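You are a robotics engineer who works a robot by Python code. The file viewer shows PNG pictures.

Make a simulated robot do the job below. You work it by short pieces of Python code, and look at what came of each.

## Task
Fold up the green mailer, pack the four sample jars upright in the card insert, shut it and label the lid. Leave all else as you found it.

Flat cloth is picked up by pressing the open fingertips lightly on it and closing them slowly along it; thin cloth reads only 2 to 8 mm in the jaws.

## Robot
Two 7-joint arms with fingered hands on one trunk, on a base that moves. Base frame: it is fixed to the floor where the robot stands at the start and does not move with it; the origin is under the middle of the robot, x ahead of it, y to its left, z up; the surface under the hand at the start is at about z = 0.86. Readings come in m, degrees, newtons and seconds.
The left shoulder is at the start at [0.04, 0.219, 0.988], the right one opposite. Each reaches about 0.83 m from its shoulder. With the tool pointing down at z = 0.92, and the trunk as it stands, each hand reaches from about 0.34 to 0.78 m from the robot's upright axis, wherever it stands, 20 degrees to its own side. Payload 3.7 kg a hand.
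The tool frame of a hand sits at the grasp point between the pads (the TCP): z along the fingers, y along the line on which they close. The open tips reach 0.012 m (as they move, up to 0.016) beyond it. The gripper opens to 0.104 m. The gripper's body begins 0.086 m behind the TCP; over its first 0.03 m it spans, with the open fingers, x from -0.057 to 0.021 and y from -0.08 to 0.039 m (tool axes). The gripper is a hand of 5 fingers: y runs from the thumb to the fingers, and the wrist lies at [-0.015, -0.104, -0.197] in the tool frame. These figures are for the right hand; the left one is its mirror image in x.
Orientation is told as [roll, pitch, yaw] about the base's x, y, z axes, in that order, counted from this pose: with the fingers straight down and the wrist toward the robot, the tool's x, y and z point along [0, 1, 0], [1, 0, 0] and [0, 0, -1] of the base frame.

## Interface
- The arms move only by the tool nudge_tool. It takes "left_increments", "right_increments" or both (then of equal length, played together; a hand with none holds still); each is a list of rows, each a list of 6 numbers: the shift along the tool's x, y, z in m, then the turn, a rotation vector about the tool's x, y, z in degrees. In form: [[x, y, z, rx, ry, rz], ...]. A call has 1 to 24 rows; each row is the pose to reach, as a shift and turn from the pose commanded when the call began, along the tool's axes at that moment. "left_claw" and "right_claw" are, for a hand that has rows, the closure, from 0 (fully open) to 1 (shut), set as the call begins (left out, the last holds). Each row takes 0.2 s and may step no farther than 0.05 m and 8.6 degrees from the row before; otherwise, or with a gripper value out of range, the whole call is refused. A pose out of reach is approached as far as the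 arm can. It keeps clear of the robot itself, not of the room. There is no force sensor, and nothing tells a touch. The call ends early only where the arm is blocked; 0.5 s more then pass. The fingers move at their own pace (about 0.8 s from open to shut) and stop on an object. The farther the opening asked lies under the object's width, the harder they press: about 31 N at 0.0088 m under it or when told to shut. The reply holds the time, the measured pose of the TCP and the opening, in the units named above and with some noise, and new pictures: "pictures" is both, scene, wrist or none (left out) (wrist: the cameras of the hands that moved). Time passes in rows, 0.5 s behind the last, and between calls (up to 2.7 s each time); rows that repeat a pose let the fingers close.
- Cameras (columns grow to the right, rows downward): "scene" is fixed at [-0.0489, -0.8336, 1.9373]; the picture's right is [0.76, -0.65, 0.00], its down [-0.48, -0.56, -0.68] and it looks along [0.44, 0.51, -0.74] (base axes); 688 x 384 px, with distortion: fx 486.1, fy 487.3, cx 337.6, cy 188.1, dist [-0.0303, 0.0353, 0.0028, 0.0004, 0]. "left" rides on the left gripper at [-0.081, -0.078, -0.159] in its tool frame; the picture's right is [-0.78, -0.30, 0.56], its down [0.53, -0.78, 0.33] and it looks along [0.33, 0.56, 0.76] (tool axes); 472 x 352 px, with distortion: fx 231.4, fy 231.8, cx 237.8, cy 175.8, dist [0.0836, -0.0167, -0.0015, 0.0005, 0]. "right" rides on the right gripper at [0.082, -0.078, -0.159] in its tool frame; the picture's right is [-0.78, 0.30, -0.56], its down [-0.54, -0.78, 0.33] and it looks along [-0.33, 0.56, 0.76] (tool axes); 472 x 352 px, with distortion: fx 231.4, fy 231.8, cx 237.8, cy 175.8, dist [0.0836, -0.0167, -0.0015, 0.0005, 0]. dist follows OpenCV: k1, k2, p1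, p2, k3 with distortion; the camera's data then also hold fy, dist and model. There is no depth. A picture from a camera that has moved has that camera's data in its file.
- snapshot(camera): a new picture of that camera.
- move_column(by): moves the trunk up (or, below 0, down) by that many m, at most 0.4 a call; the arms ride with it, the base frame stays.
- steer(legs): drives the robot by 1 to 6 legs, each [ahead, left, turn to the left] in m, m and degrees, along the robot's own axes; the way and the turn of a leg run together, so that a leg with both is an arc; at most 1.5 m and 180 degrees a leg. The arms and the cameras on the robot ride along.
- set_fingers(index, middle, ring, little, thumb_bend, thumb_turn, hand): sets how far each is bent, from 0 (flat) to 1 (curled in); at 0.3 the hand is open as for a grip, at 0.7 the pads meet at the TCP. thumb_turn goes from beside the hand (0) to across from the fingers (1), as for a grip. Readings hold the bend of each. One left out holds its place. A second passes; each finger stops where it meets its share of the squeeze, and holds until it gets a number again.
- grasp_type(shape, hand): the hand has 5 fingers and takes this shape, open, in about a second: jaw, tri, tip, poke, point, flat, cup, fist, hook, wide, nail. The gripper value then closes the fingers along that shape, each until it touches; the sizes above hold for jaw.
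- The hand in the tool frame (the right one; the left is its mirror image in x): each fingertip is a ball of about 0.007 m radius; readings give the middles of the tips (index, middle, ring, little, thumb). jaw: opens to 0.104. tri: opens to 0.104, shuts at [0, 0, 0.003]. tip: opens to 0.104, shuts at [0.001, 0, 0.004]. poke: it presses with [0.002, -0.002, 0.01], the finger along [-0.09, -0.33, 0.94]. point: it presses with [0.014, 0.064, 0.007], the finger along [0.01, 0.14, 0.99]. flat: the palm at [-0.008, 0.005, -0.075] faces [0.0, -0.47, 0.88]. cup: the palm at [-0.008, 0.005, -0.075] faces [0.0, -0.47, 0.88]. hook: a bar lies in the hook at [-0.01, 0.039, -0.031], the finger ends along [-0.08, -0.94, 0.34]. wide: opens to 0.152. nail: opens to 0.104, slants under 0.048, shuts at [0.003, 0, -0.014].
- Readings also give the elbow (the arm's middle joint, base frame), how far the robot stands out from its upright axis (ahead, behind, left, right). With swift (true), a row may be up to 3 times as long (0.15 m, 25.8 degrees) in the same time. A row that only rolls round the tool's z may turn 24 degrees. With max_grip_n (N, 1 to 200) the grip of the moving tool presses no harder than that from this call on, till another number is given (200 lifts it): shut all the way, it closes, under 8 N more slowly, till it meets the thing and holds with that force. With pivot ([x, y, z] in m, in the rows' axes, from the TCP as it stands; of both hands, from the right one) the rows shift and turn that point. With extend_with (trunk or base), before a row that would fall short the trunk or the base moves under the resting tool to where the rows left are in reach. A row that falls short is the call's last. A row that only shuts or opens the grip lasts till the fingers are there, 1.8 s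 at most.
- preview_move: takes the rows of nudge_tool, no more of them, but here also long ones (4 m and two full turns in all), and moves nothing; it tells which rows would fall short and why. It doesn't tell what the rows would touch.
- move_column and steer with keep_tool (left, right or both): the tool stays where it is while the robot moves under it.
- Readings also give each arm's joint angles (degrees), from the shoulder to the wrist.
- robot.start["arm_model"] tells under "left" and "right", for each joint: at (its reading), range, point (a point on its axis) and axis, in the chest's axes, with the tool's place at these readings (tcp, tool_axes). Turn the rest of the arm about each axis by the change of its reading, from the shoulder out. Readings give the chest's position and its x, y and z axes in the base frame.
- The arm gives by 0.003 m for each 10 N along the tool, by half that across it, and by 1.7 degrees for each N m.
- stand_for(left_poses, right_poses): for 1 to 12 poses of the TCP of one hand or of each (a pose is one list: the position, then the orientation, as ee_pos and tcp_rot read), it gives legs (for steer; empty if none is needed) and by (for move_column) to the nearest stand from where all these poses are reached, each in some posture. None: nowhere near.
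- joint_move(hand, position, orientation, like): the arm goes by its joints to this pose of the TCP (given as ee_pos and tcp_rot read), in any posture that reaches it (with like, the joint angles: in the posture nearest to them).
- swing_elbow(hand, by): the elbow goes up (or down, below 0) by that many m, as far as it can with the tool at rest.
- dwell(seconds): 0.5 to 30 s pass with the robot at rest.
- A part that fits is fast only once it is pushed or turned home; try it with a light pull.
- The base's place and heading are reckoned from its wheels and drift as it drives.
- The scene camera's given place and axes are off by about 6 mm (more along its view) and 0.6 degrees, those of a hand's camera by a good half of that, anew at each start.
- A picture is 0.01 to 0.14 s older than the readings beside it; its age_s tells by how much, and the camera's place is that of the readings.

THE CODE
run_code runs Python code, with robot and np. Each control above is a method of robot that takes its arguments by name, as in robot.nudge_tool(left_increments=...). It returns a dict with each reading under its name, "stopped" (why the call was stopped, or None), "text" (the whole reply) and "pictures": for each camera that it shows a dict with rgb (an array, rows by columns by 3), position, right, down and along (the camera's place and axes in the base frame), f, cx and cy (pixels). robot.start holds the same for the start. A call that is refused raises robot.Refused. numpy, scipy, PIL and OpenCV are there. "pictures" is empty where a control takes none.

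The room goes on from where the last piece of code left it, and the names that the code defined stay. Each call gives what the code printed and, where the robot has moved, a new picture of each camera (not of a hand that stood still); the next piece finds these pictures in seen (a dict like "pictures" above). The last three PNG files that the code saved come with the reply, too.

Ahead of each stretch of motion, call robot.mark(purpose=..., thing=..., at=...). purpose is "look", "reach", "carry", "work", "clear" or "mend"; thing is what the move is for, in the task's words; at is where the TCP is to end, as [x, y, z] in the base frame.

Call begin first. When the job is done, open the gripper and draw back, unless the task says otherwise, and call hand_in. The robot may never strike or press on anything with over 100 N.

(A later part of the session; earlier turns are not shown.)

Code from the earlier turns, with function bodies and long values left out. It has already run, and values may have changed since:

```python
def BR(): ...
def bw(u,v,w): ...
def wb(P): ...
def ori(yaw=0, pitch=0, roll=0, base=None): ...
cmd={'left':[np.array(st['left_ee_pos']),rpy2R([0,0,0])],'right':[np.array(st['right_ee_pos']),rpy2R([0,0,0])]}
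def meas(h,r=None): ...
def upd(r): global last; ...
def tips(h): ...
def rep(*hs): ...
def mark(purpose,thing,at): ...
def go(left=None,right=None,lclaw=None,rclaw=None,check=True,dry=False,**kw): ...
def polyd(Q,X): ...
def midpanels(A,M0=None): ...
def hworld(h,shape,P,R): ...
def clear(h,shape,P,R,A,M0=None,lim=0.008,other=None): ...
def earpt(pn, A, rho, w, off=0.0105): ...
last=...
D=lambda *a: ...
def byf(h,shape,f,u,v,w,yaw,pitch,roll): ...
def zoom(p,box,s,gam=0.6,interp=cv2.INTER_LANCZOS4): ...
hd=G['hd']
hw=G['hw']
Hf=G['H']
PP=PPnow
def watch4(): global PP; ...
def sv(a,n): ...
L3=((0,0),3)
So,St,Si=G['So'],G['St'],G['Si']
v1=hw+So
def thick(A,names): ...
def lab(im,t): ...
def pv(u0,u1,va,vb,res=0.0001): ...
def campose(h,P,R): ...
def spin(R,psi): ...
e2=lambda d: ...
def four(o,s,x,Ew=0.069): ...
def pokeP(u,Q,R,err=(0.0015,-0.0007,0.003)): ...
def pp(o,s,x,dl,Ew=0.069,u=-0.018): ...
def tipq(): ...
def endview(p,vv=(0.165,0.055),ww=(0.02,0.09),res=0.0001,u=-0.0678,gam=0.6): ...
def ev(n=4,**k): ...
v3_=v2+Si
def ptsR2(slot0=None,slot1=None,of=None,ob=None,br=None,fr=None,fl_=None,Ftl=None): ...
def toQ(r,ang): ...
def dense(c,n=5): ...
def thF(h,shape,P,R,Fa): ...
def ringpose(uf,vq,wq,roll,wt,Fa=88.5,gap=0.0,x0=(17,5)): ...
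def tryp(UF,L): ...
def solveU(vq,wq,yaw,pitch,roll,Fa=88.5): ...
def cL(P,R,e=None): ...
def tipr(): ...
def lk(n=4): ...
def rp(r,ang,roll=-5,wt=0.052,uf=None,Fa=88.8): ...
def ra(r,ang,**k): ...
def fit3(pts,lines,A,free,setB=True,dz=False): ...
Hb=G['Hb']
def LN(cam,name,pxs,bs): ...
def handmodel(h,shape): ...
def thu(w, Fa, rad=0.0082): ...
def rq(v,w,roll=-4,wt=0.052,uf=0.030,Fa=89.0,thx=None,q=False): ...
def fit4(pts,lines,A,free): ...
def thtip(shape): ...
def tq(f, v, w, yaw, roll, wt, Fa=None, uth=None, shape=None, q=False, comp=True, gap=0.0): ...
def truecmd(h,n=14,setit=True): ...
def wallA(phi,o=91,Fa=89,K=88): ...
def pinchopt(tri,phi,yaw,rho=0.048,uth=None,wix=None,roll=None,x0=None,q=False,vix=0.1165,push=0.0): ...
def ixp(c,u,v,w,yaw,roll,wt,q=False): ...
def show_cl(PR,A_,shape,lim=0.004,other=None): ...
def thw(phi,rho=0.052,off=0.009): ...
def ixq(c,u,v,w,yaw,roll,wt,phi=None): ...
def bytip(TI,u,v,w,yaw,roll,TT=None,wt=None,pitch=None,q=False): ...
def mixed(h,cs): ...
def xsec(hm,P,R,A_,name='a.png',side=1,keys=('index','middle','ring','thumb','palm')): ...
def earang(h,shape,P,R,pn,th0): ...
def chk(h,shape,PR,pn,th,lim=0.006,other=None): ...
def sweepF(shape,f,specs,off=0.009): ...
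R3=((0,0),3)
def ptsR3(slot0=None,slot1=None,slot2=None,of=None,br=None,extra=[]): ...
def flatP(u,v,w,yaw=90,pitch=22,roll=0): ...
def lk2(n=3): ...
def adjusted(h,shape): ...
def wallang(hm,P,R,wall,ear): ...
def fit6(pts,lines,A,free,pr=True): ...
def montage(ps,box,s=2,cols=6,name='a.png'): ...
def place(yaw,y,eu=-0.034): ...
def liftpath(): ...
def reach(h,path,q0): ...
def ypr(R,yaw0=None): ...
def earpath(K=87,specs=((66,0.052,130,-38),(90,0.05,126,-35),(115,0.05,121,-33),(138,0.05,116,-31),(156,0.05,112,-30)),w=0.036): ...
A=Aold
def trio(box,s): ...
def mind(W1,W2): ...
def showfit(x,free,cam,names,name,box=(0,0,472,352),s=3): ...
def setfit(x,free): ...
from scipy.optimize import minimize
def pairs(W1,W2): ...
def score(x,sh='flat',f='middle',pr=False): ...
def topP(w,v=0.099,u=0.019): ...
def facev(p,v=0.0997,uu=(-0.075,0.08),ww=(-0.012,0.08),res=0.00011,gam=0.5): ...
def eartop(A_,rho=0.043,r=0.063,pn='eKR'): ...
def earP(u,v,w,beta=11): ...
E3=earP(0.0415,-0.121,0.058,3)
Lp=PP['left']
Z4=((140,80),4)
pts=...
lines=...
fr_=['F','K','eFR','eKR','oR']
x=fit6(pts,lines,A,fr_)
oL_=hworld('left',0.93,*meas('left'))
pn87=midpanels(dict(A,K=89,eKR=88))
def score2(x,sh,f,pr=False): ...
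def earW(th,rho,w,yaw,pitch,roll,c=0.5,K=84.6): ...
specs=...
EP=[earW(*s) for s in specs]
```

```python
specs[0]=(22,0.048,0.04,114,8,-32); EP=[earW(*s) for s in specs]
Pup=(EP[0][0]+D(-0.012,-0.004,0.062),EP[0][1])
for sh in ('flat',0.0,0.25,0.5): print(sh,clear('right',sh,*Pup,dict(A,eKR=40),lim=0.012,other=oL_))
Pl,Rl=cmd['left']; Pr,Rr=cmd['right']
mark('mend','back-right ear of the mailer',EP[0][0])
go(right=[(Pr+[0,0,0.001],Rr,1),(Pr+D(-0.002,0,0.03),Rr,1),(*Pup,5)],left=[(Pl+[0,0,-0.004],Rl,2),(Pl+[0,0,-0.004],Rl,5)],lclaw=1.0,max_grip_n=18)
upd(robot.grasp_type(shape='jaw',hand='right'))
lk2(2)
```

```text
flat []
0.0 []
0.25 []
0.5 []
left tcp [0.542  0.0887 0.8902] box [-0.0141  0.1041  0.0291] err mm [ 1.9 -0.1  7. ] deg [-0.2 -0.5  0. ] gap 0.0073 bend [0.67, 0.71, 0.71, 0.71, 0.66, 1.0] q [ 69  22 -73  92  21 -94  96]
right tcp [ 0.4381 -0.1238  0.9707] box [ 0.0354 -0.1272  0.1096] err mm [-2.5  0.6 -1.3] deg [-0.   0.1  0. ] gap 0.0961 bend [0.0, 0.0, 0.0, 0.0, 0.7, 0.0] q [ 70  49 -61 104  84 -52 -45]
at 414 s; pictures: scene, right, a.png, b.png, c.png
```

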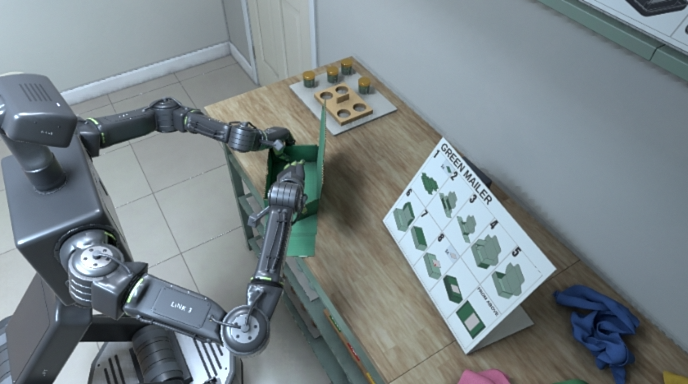

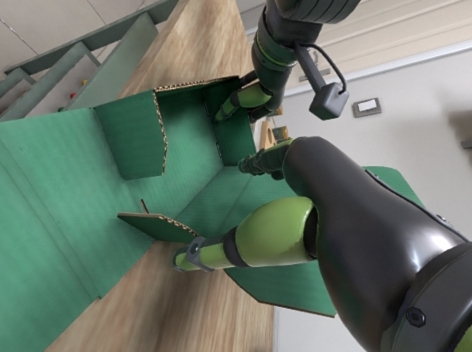

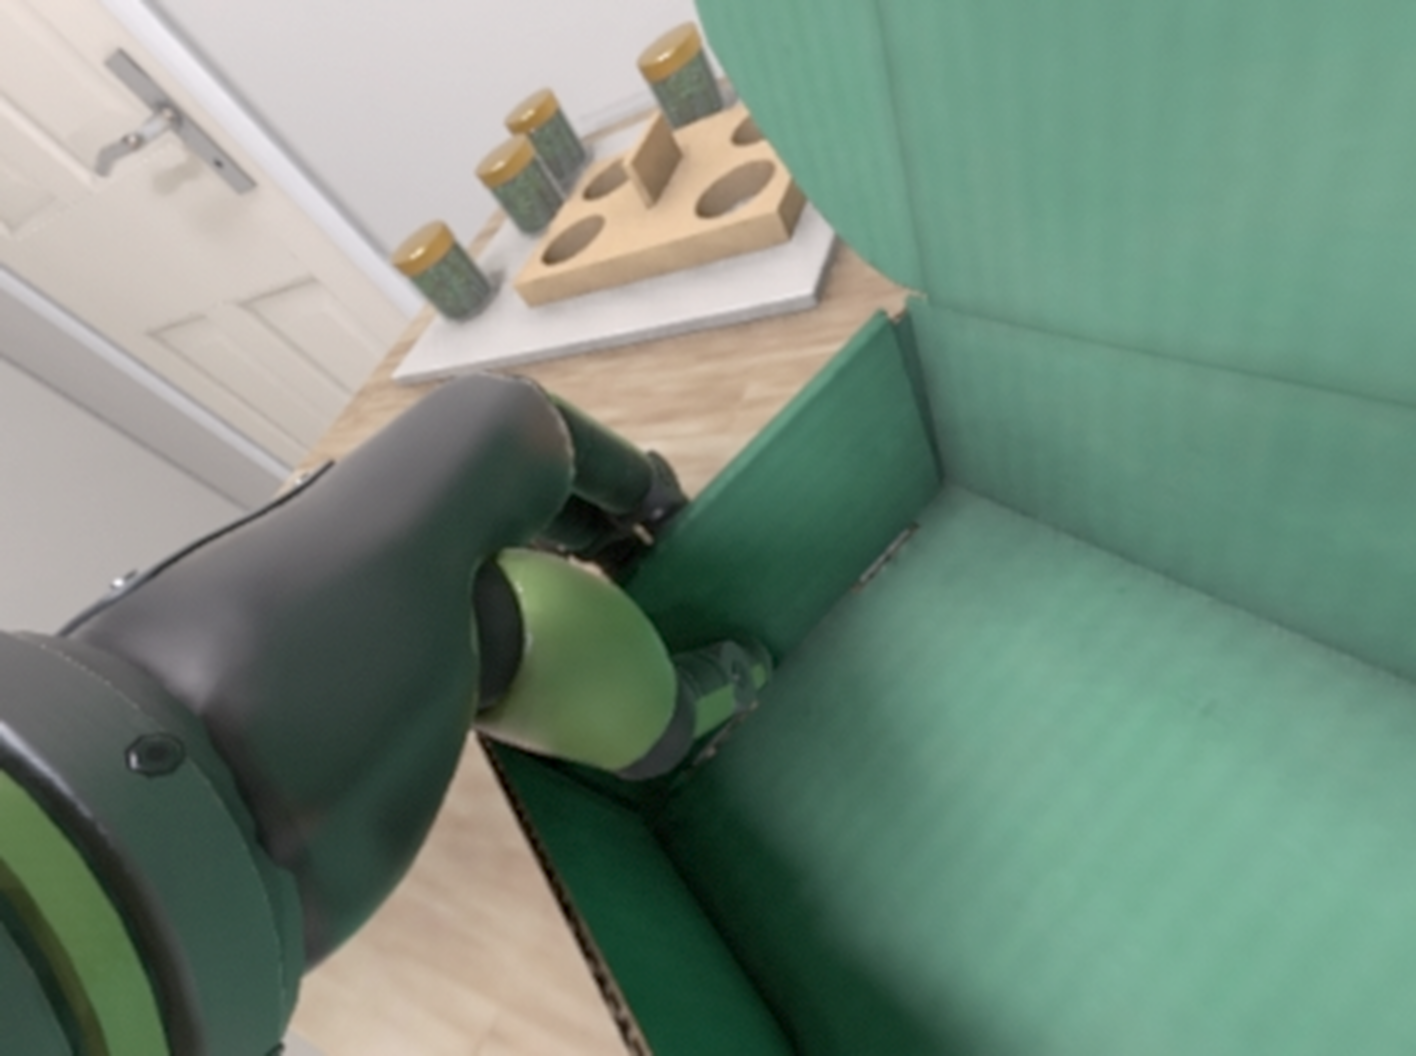

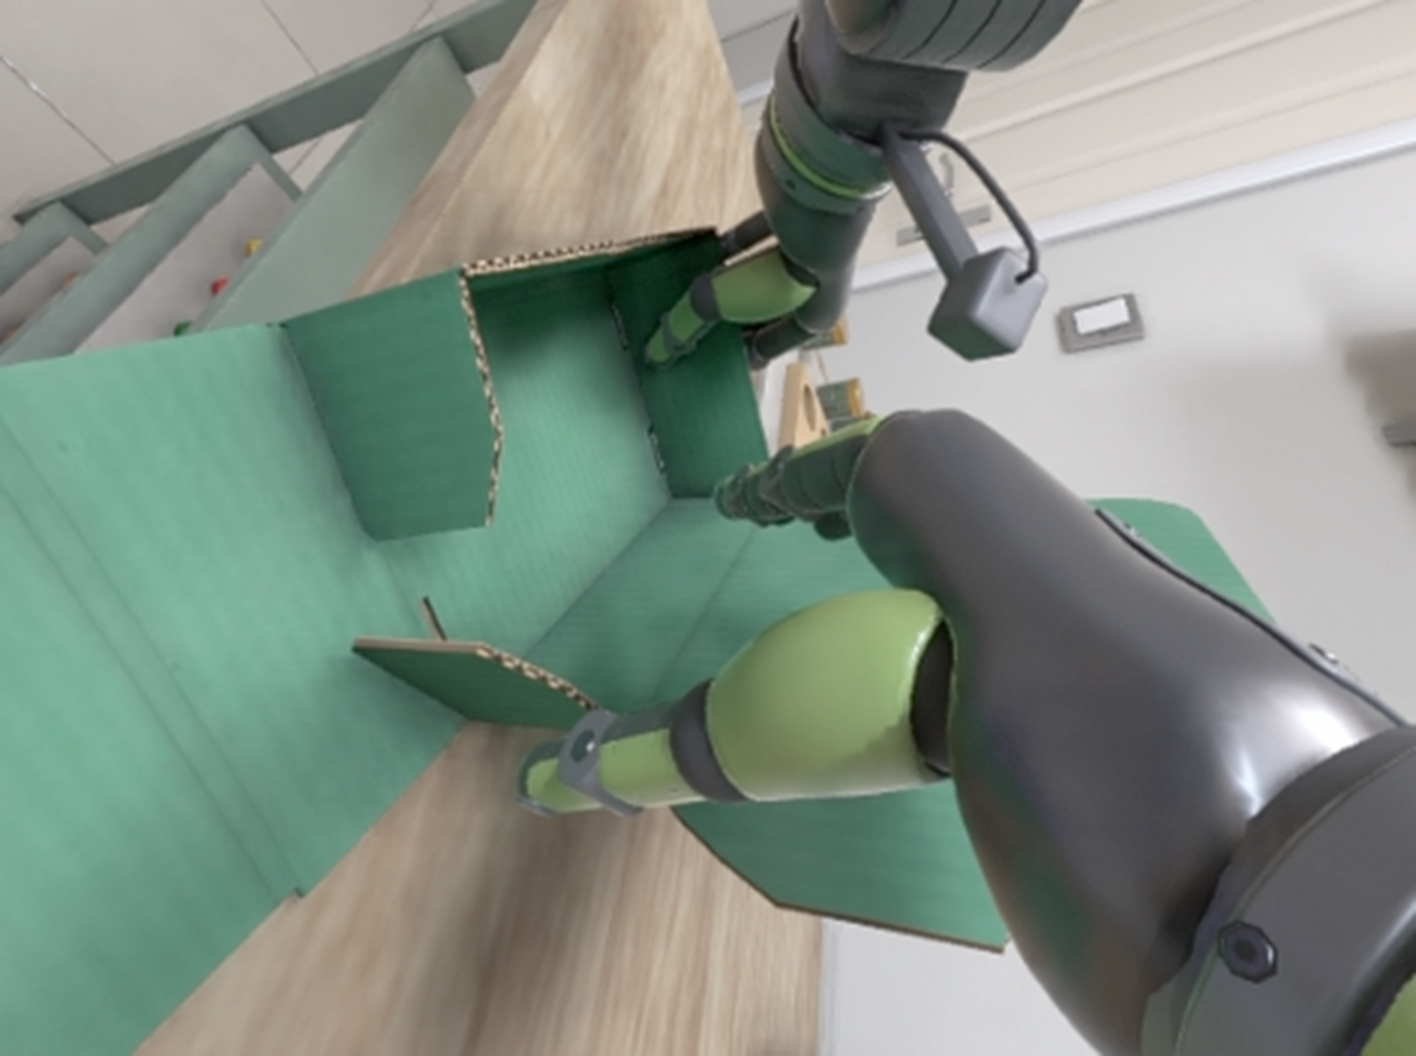

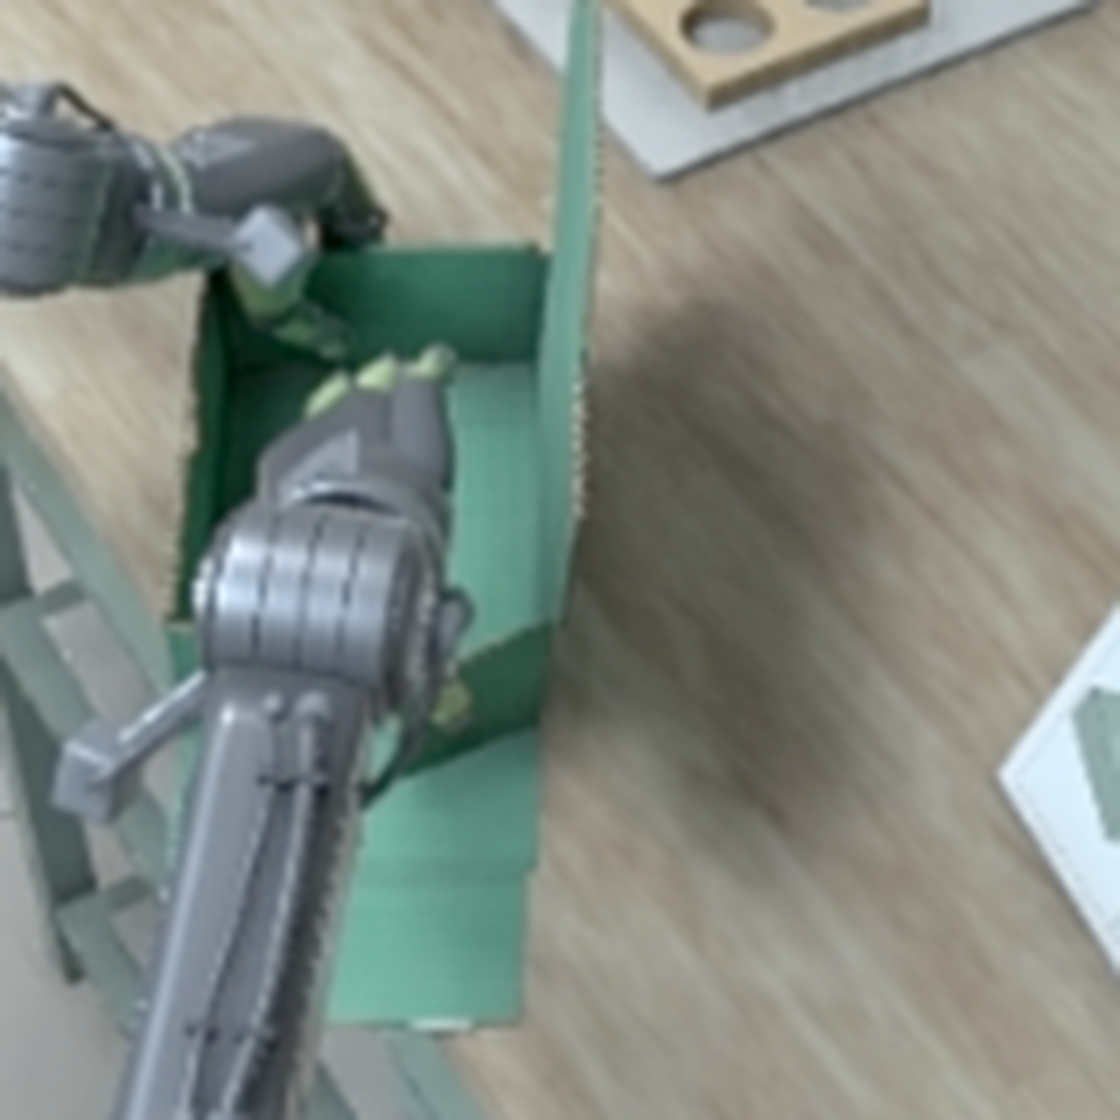

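```python
pts=ptsR3(slot2=(424,599),br=(468,721))+[('right','oR',0.0722,-hw-So,0,(301,896),R3),('right','F',-hd-0.065,-0.1037,-0.003,(460,270),R3),('right','F',-hd-0.0039,-0.1037,-0.003,(286,324),R3),('right','F',-hd-Hf,0.1037,-0.0015,(716,229),R3),
 ('right','eFR',-hd-0.0039,-0.1715,-0.003,(374,542),R3),('right','eFR',-hd-0.05,-0.1715,-0.0015,(489,525),R3),('right','eKR',hd+0.0039,-0.1715,-0.0015,(355,646),R3),('right','eKR',hd+0.05,-0.1715,-0.0015,(480,648),R3),
 ('left','K',hd+Hb,0.0965,0,(926,299),L3),('left','base',0.053,0.0989,0,(919,526),L3),('left','base',0.023,0.0989,0,(856,593),L3),('left','sL',0.0678,v1,-0.003,(882,310),L3)]
lines=[LN('left','Kbot',[(1050,526),(1200,591),(1400,679)],L3),LN('left','Ktop',[(1000,316),(1200,358),(1400,400)],L3),LN('left','Fbot_in',[(690,875),(745,965),(795,1045)],L3),LN('left','Ftop',[(530,830),(585,940),(638,1045)],L3)]
A.update(eKR=58); fr_=['F','K','eFR','eKR','oR']; x=fit6(pts,lines,A,fr_); setfit(x,fr_[:4])
specs=[(44,0.048,0.04,114,8,-31),(70,0.049,0.038,116,6,-31),(92,0.05,0.036,117,3,-32),(116,0.05,0.036,116,0,-32),(138,0.05,0.036,114,0,-31),(155,0.05,0.036,112,0,-30)]
EP=[earW(*s,K=A['K']) for s in specs]
print(clear('right',0.5,*EP[0],A,lim=0.009))
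mark('work','back-right ear of the mailer',EP[-1][0])
go(right=[(EP[0][0]+[0,0,0.03],EP[0][1],2),(*EP[0],1)]+[(*p,1) for p in EP[1:-1]]+[(*EP[-1],2)],rclaw=0.5,max_grip_n=200)
lk2(2)
```

```text
d(uvw) [-0.4 -3.4  2.2] rot [ 0.49  0.42 -0.9 ] {'F': np.float64(89.2), 'K': np.float64(83.8), 'eFR': np.float64(83.1), 'eKR': np.float64(57.7), 'oR': np.float64(-3.0)} [0.5 1.4 1.3 1.  2.2 1.7 1.2 2.1 3.6 0.4 0.9 1.4 0.7 4.5] [ 0.  -0.2 -0.8  0.1 -0.2 -0.7  2.3  0.7 -0.3  0.2 -0.4 -0.7]
B [ 0.4864 -0.0043  0.8611] -39.0
[]
right tcp [ 0.4904 -0.0482  0.9018] box [ 0.0308 -0.0316  0.0407] err mm [-0.3  1.4  0.4] deg [ 0.2 -0.  -0.2] gap 0.0513 bend [0.5, 0.5, 0.49, 0.5, 0.51, 1.0] q [ 71  30 -69  92  67 -55 -35]
at 417 s; pictures: scene, right, a.png, b.png, c.png
```

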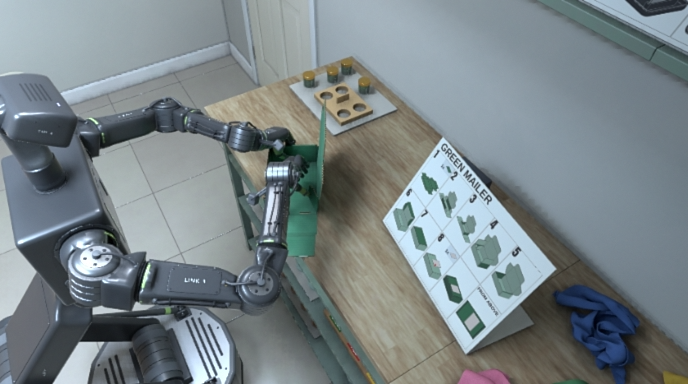

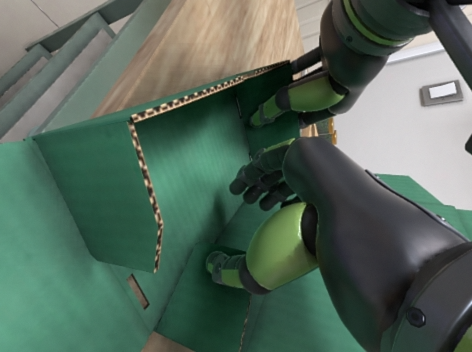

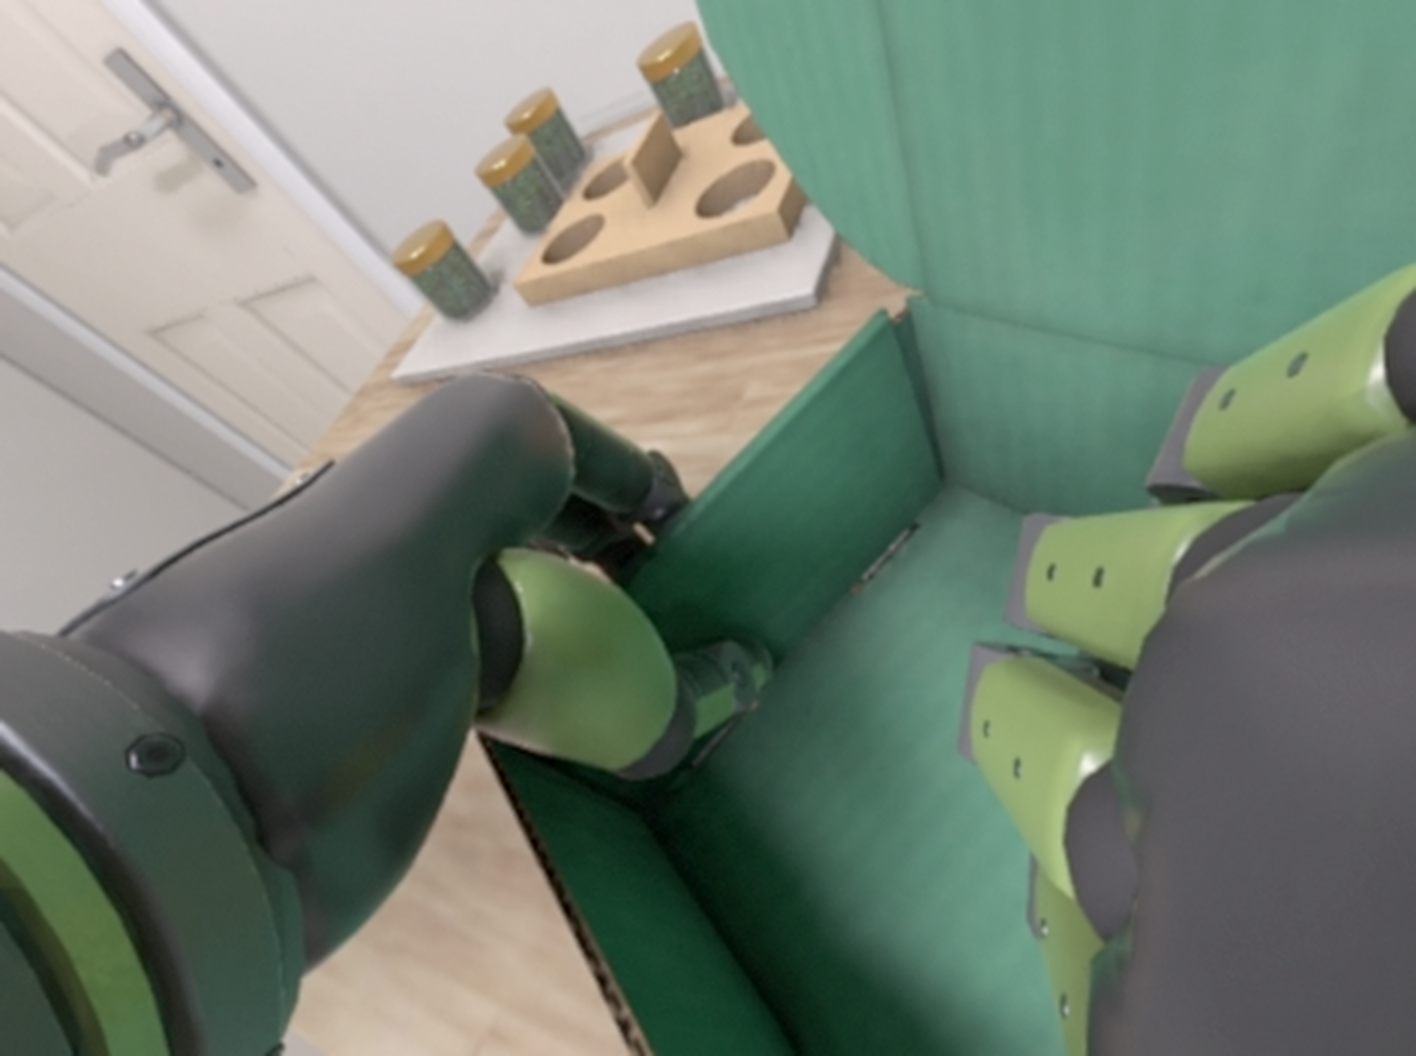

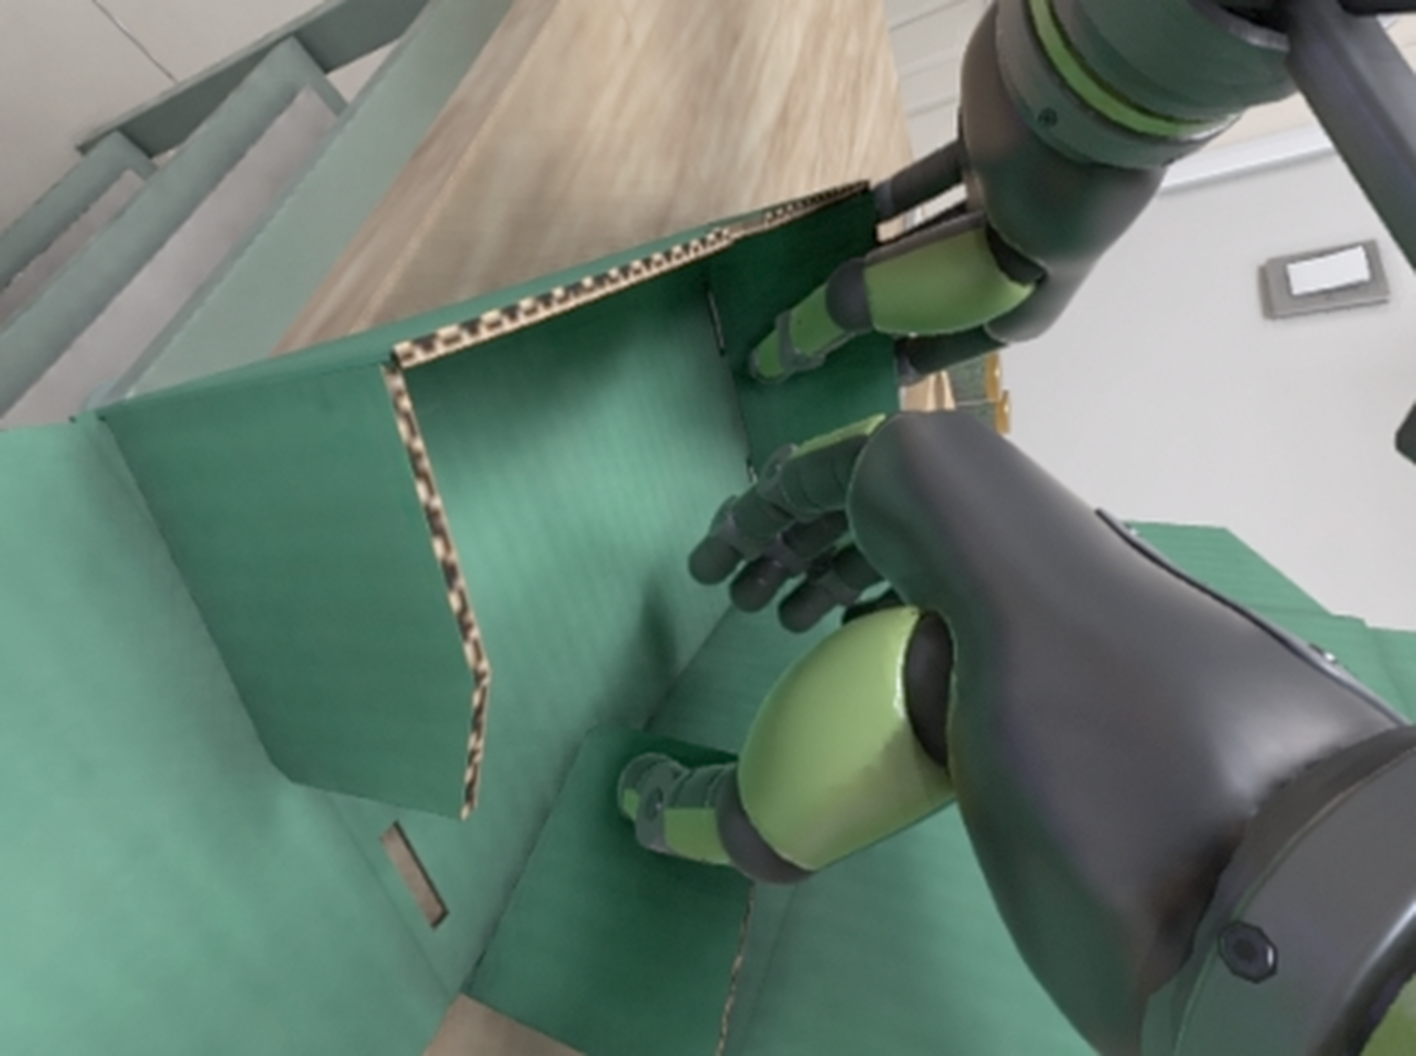

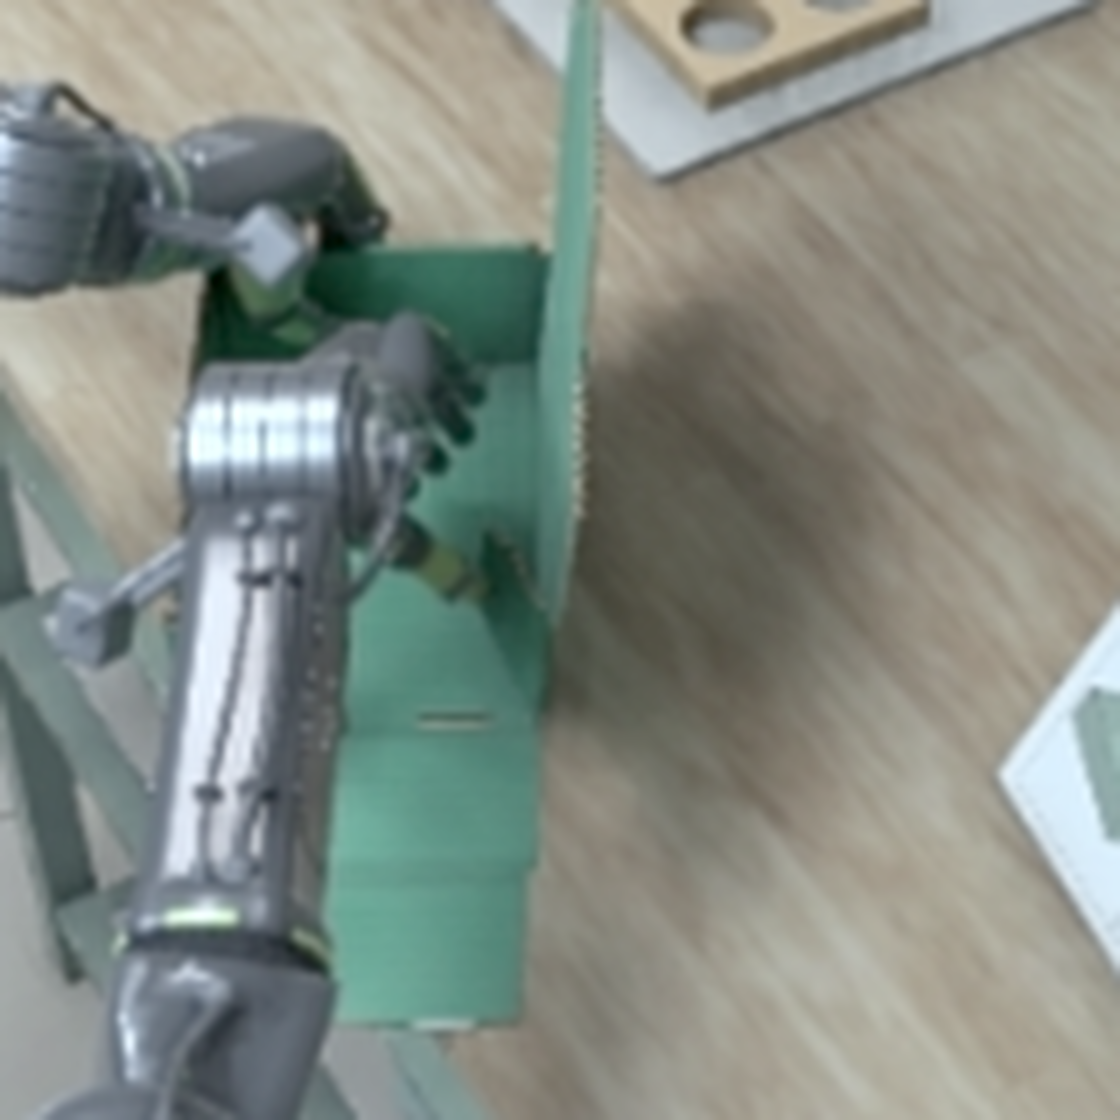

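```python
pts=ptsR3(slot2=(389,831),br=(462,992),extra=[('right','base',0.053,-0.1012,0,(441,920),R3)])+[('right','F',-hd-0.065,-0.1037,-0.003,(386,360),R3),('right','F',-hd-0.0039,-0.1037,-0.003,(100,415),R3),('right','F',-hd-Hf,0.1037,-0.0015,(868,183),R3),
 ('right','eFR',-hd-0.0039,-0.1715,-0.003,(284,779),R3),('right','eFR',-hd-0.05,-0.1715,-0.0015,(467,816),R3),('right','eKR',hd+0.0039,-0.1715,-0.003,(592,726),R3)]
A.update(eKR=150); x=fit6(pts,[],A,['eFR','eKR']); A.update(eKR=88)
Xe=earpt('eKR',A,0.044,0.04,off=0.0); PE=(bw(*Xe),ori(114,0,-24))
print(Xe,clear('right',0.5,*PE,A,lim=0.007))
mark('reach','back-right ear of the mailer',PE[0])
go(right=[(*EP[3],2),(*PE,2)])
lk2(2)
```

```text
d(uvw) [ 1.2 -0.5 -1. ] rot [ 0.31  0.89 -0.13] {'eFR': np.float64(83.2), 'eKR': np.float64(163.3)} [1.6 4.4 0.5 1.5 4.6 1.6 1.2 1.9 3. ] []
[ 0.03161348 -0.10613558  0.04      ] []
right tcp [ 0.4434 -0.1049  0.9004] box [ 0.03   -0.1052  0.0393] err mm [-1.6  0.9 -0.7] deg [ 0.3 -0.2  0.2] gap 0.0522 bend [0.5, 0.5, 0.49, 0.5, 0.5, 1.0] q [ 69  41 -66  98  80 -58 -42]
at 418 s; pictures: scene, right, a.png, b.png, c.png
```

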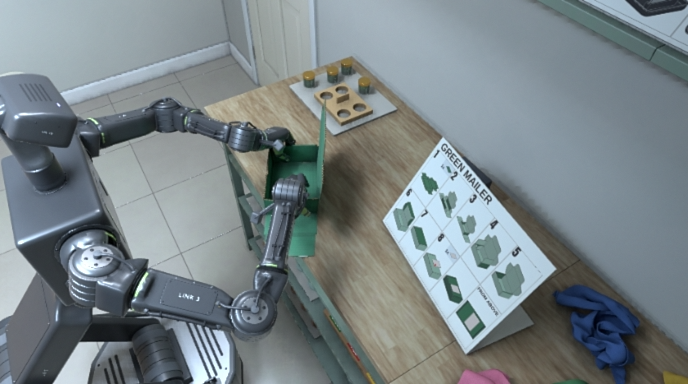

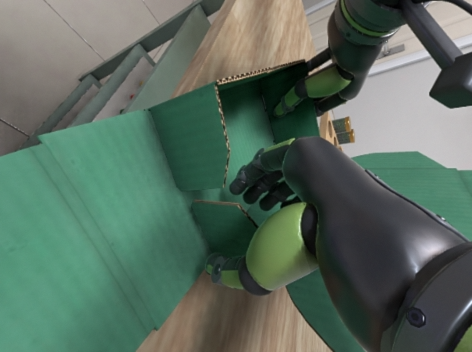

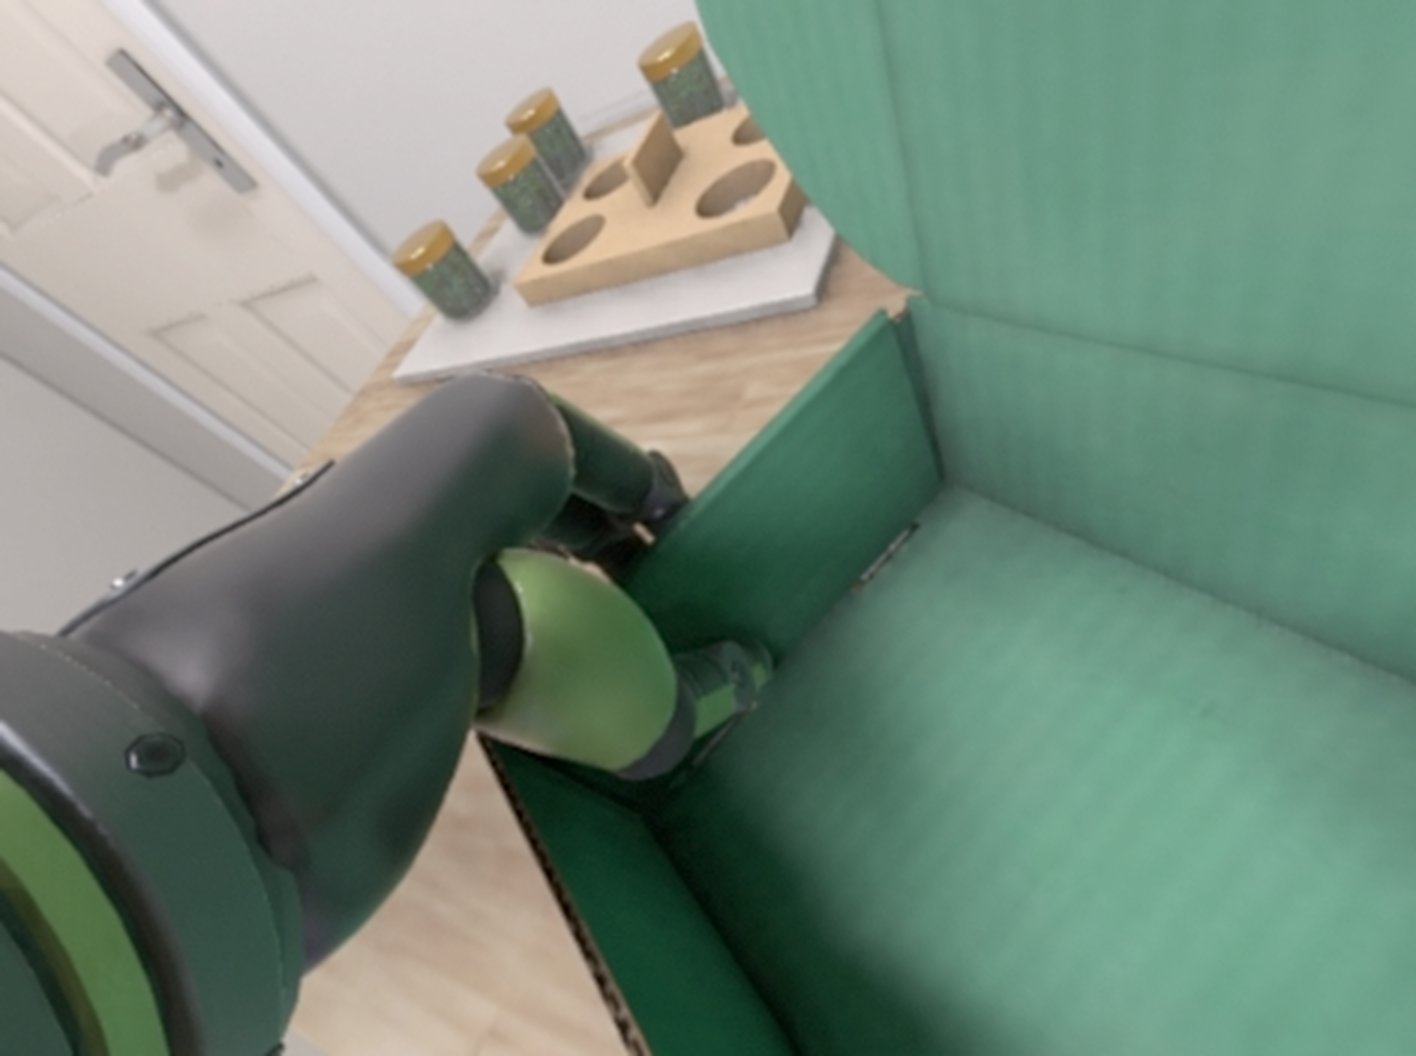

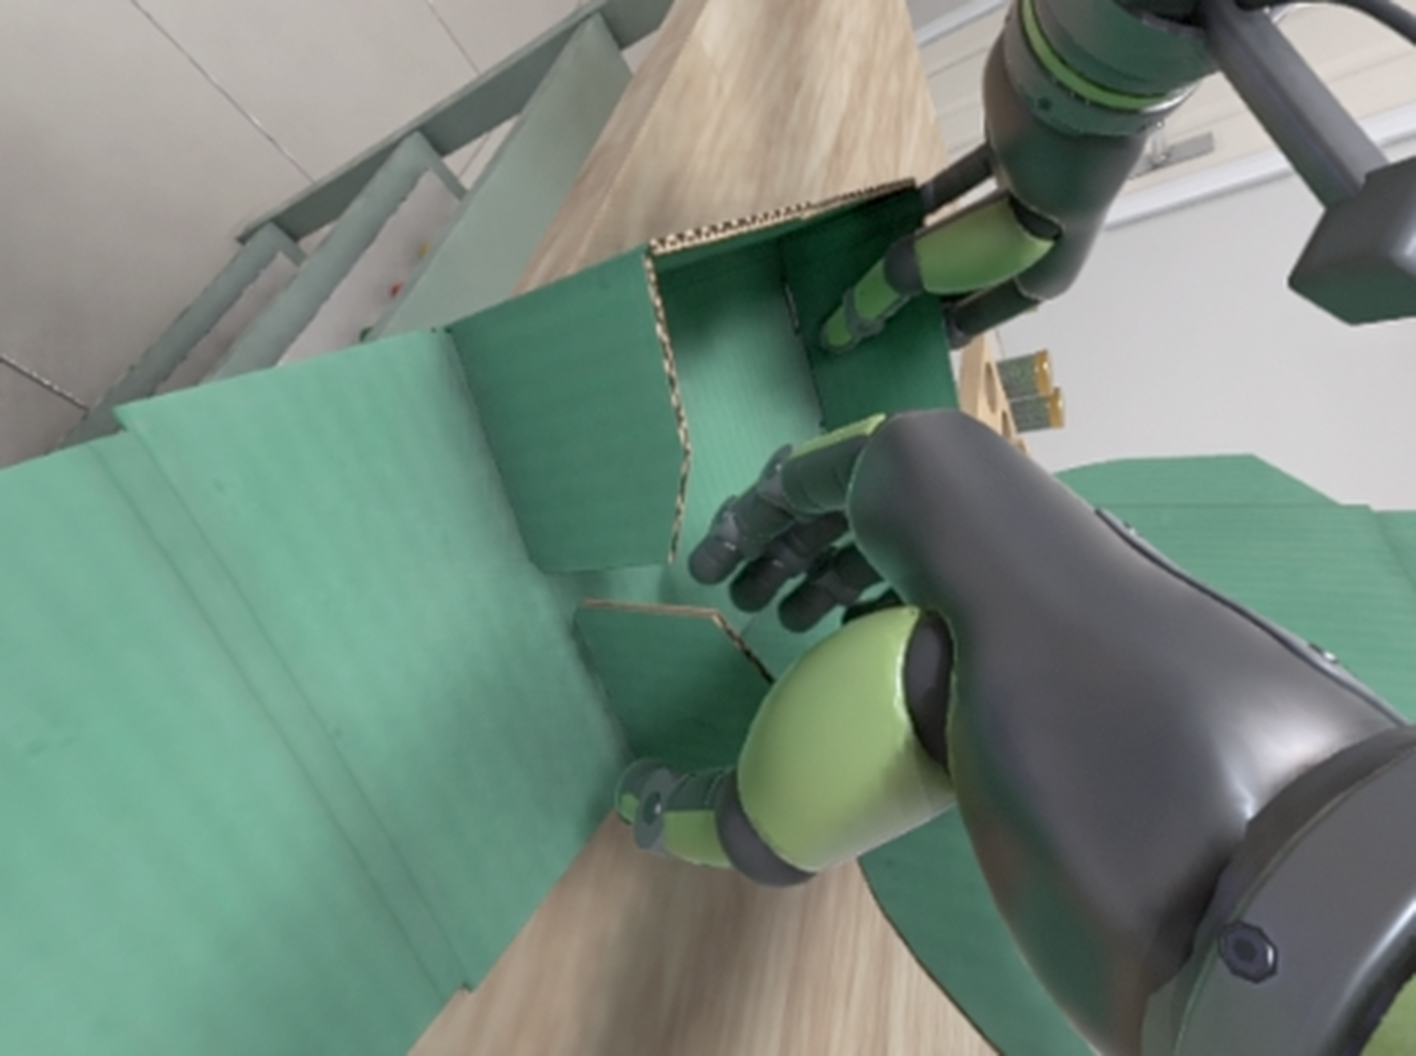

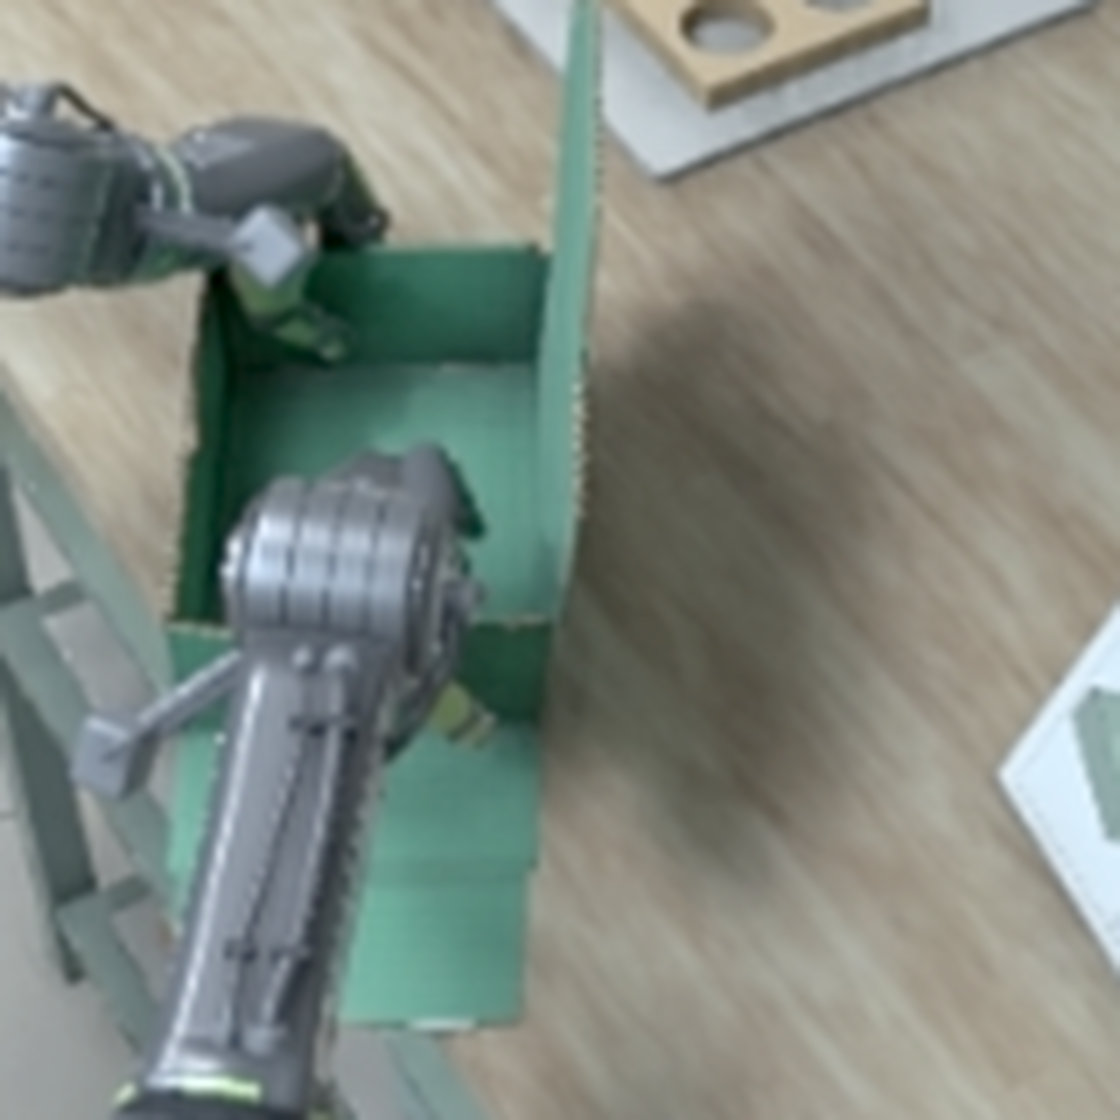

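```python
Pr,Rr=cmd['right']; PE2=Pr+D(-0.0045,0,-0.0125)
mark('work','back wall of the mailer, pressed upright by its ear',PE2)
go(right=[(Pr,Rr,1),(PE2,Rr,3)],rclaw=1.0,max_grip_n=22)
rep('left'); lk2(2)
```

```text
right tcp [ 0.4427 -0.1061  0.8965] box [ 0.0302 -0.1066  0.0354] err mm [ 3.1 -0.4  7.9] deg [ 0.6 -0.5 -0.6] gap 0.0 bend [0.7, 0.72, 0.71, 0.71, 0.69, 1.0] q [ 68  42 -66  99  78 -57 -41]
left tcp [0.542  0.0888 0.8901] box [-0.0154  0.1074  0.029 ] err mm [1.8 0.1 6.9] deg [ 0.1 -0.5  0. ] gap 0.0072 bend [0.66, 0.71, 0.71, 0.71, 0.66, 1.0] q [ 69  23 -73  92  21 -94  96]
at 421 s; pictures: scene, right, a.png, b.png, c.png
```

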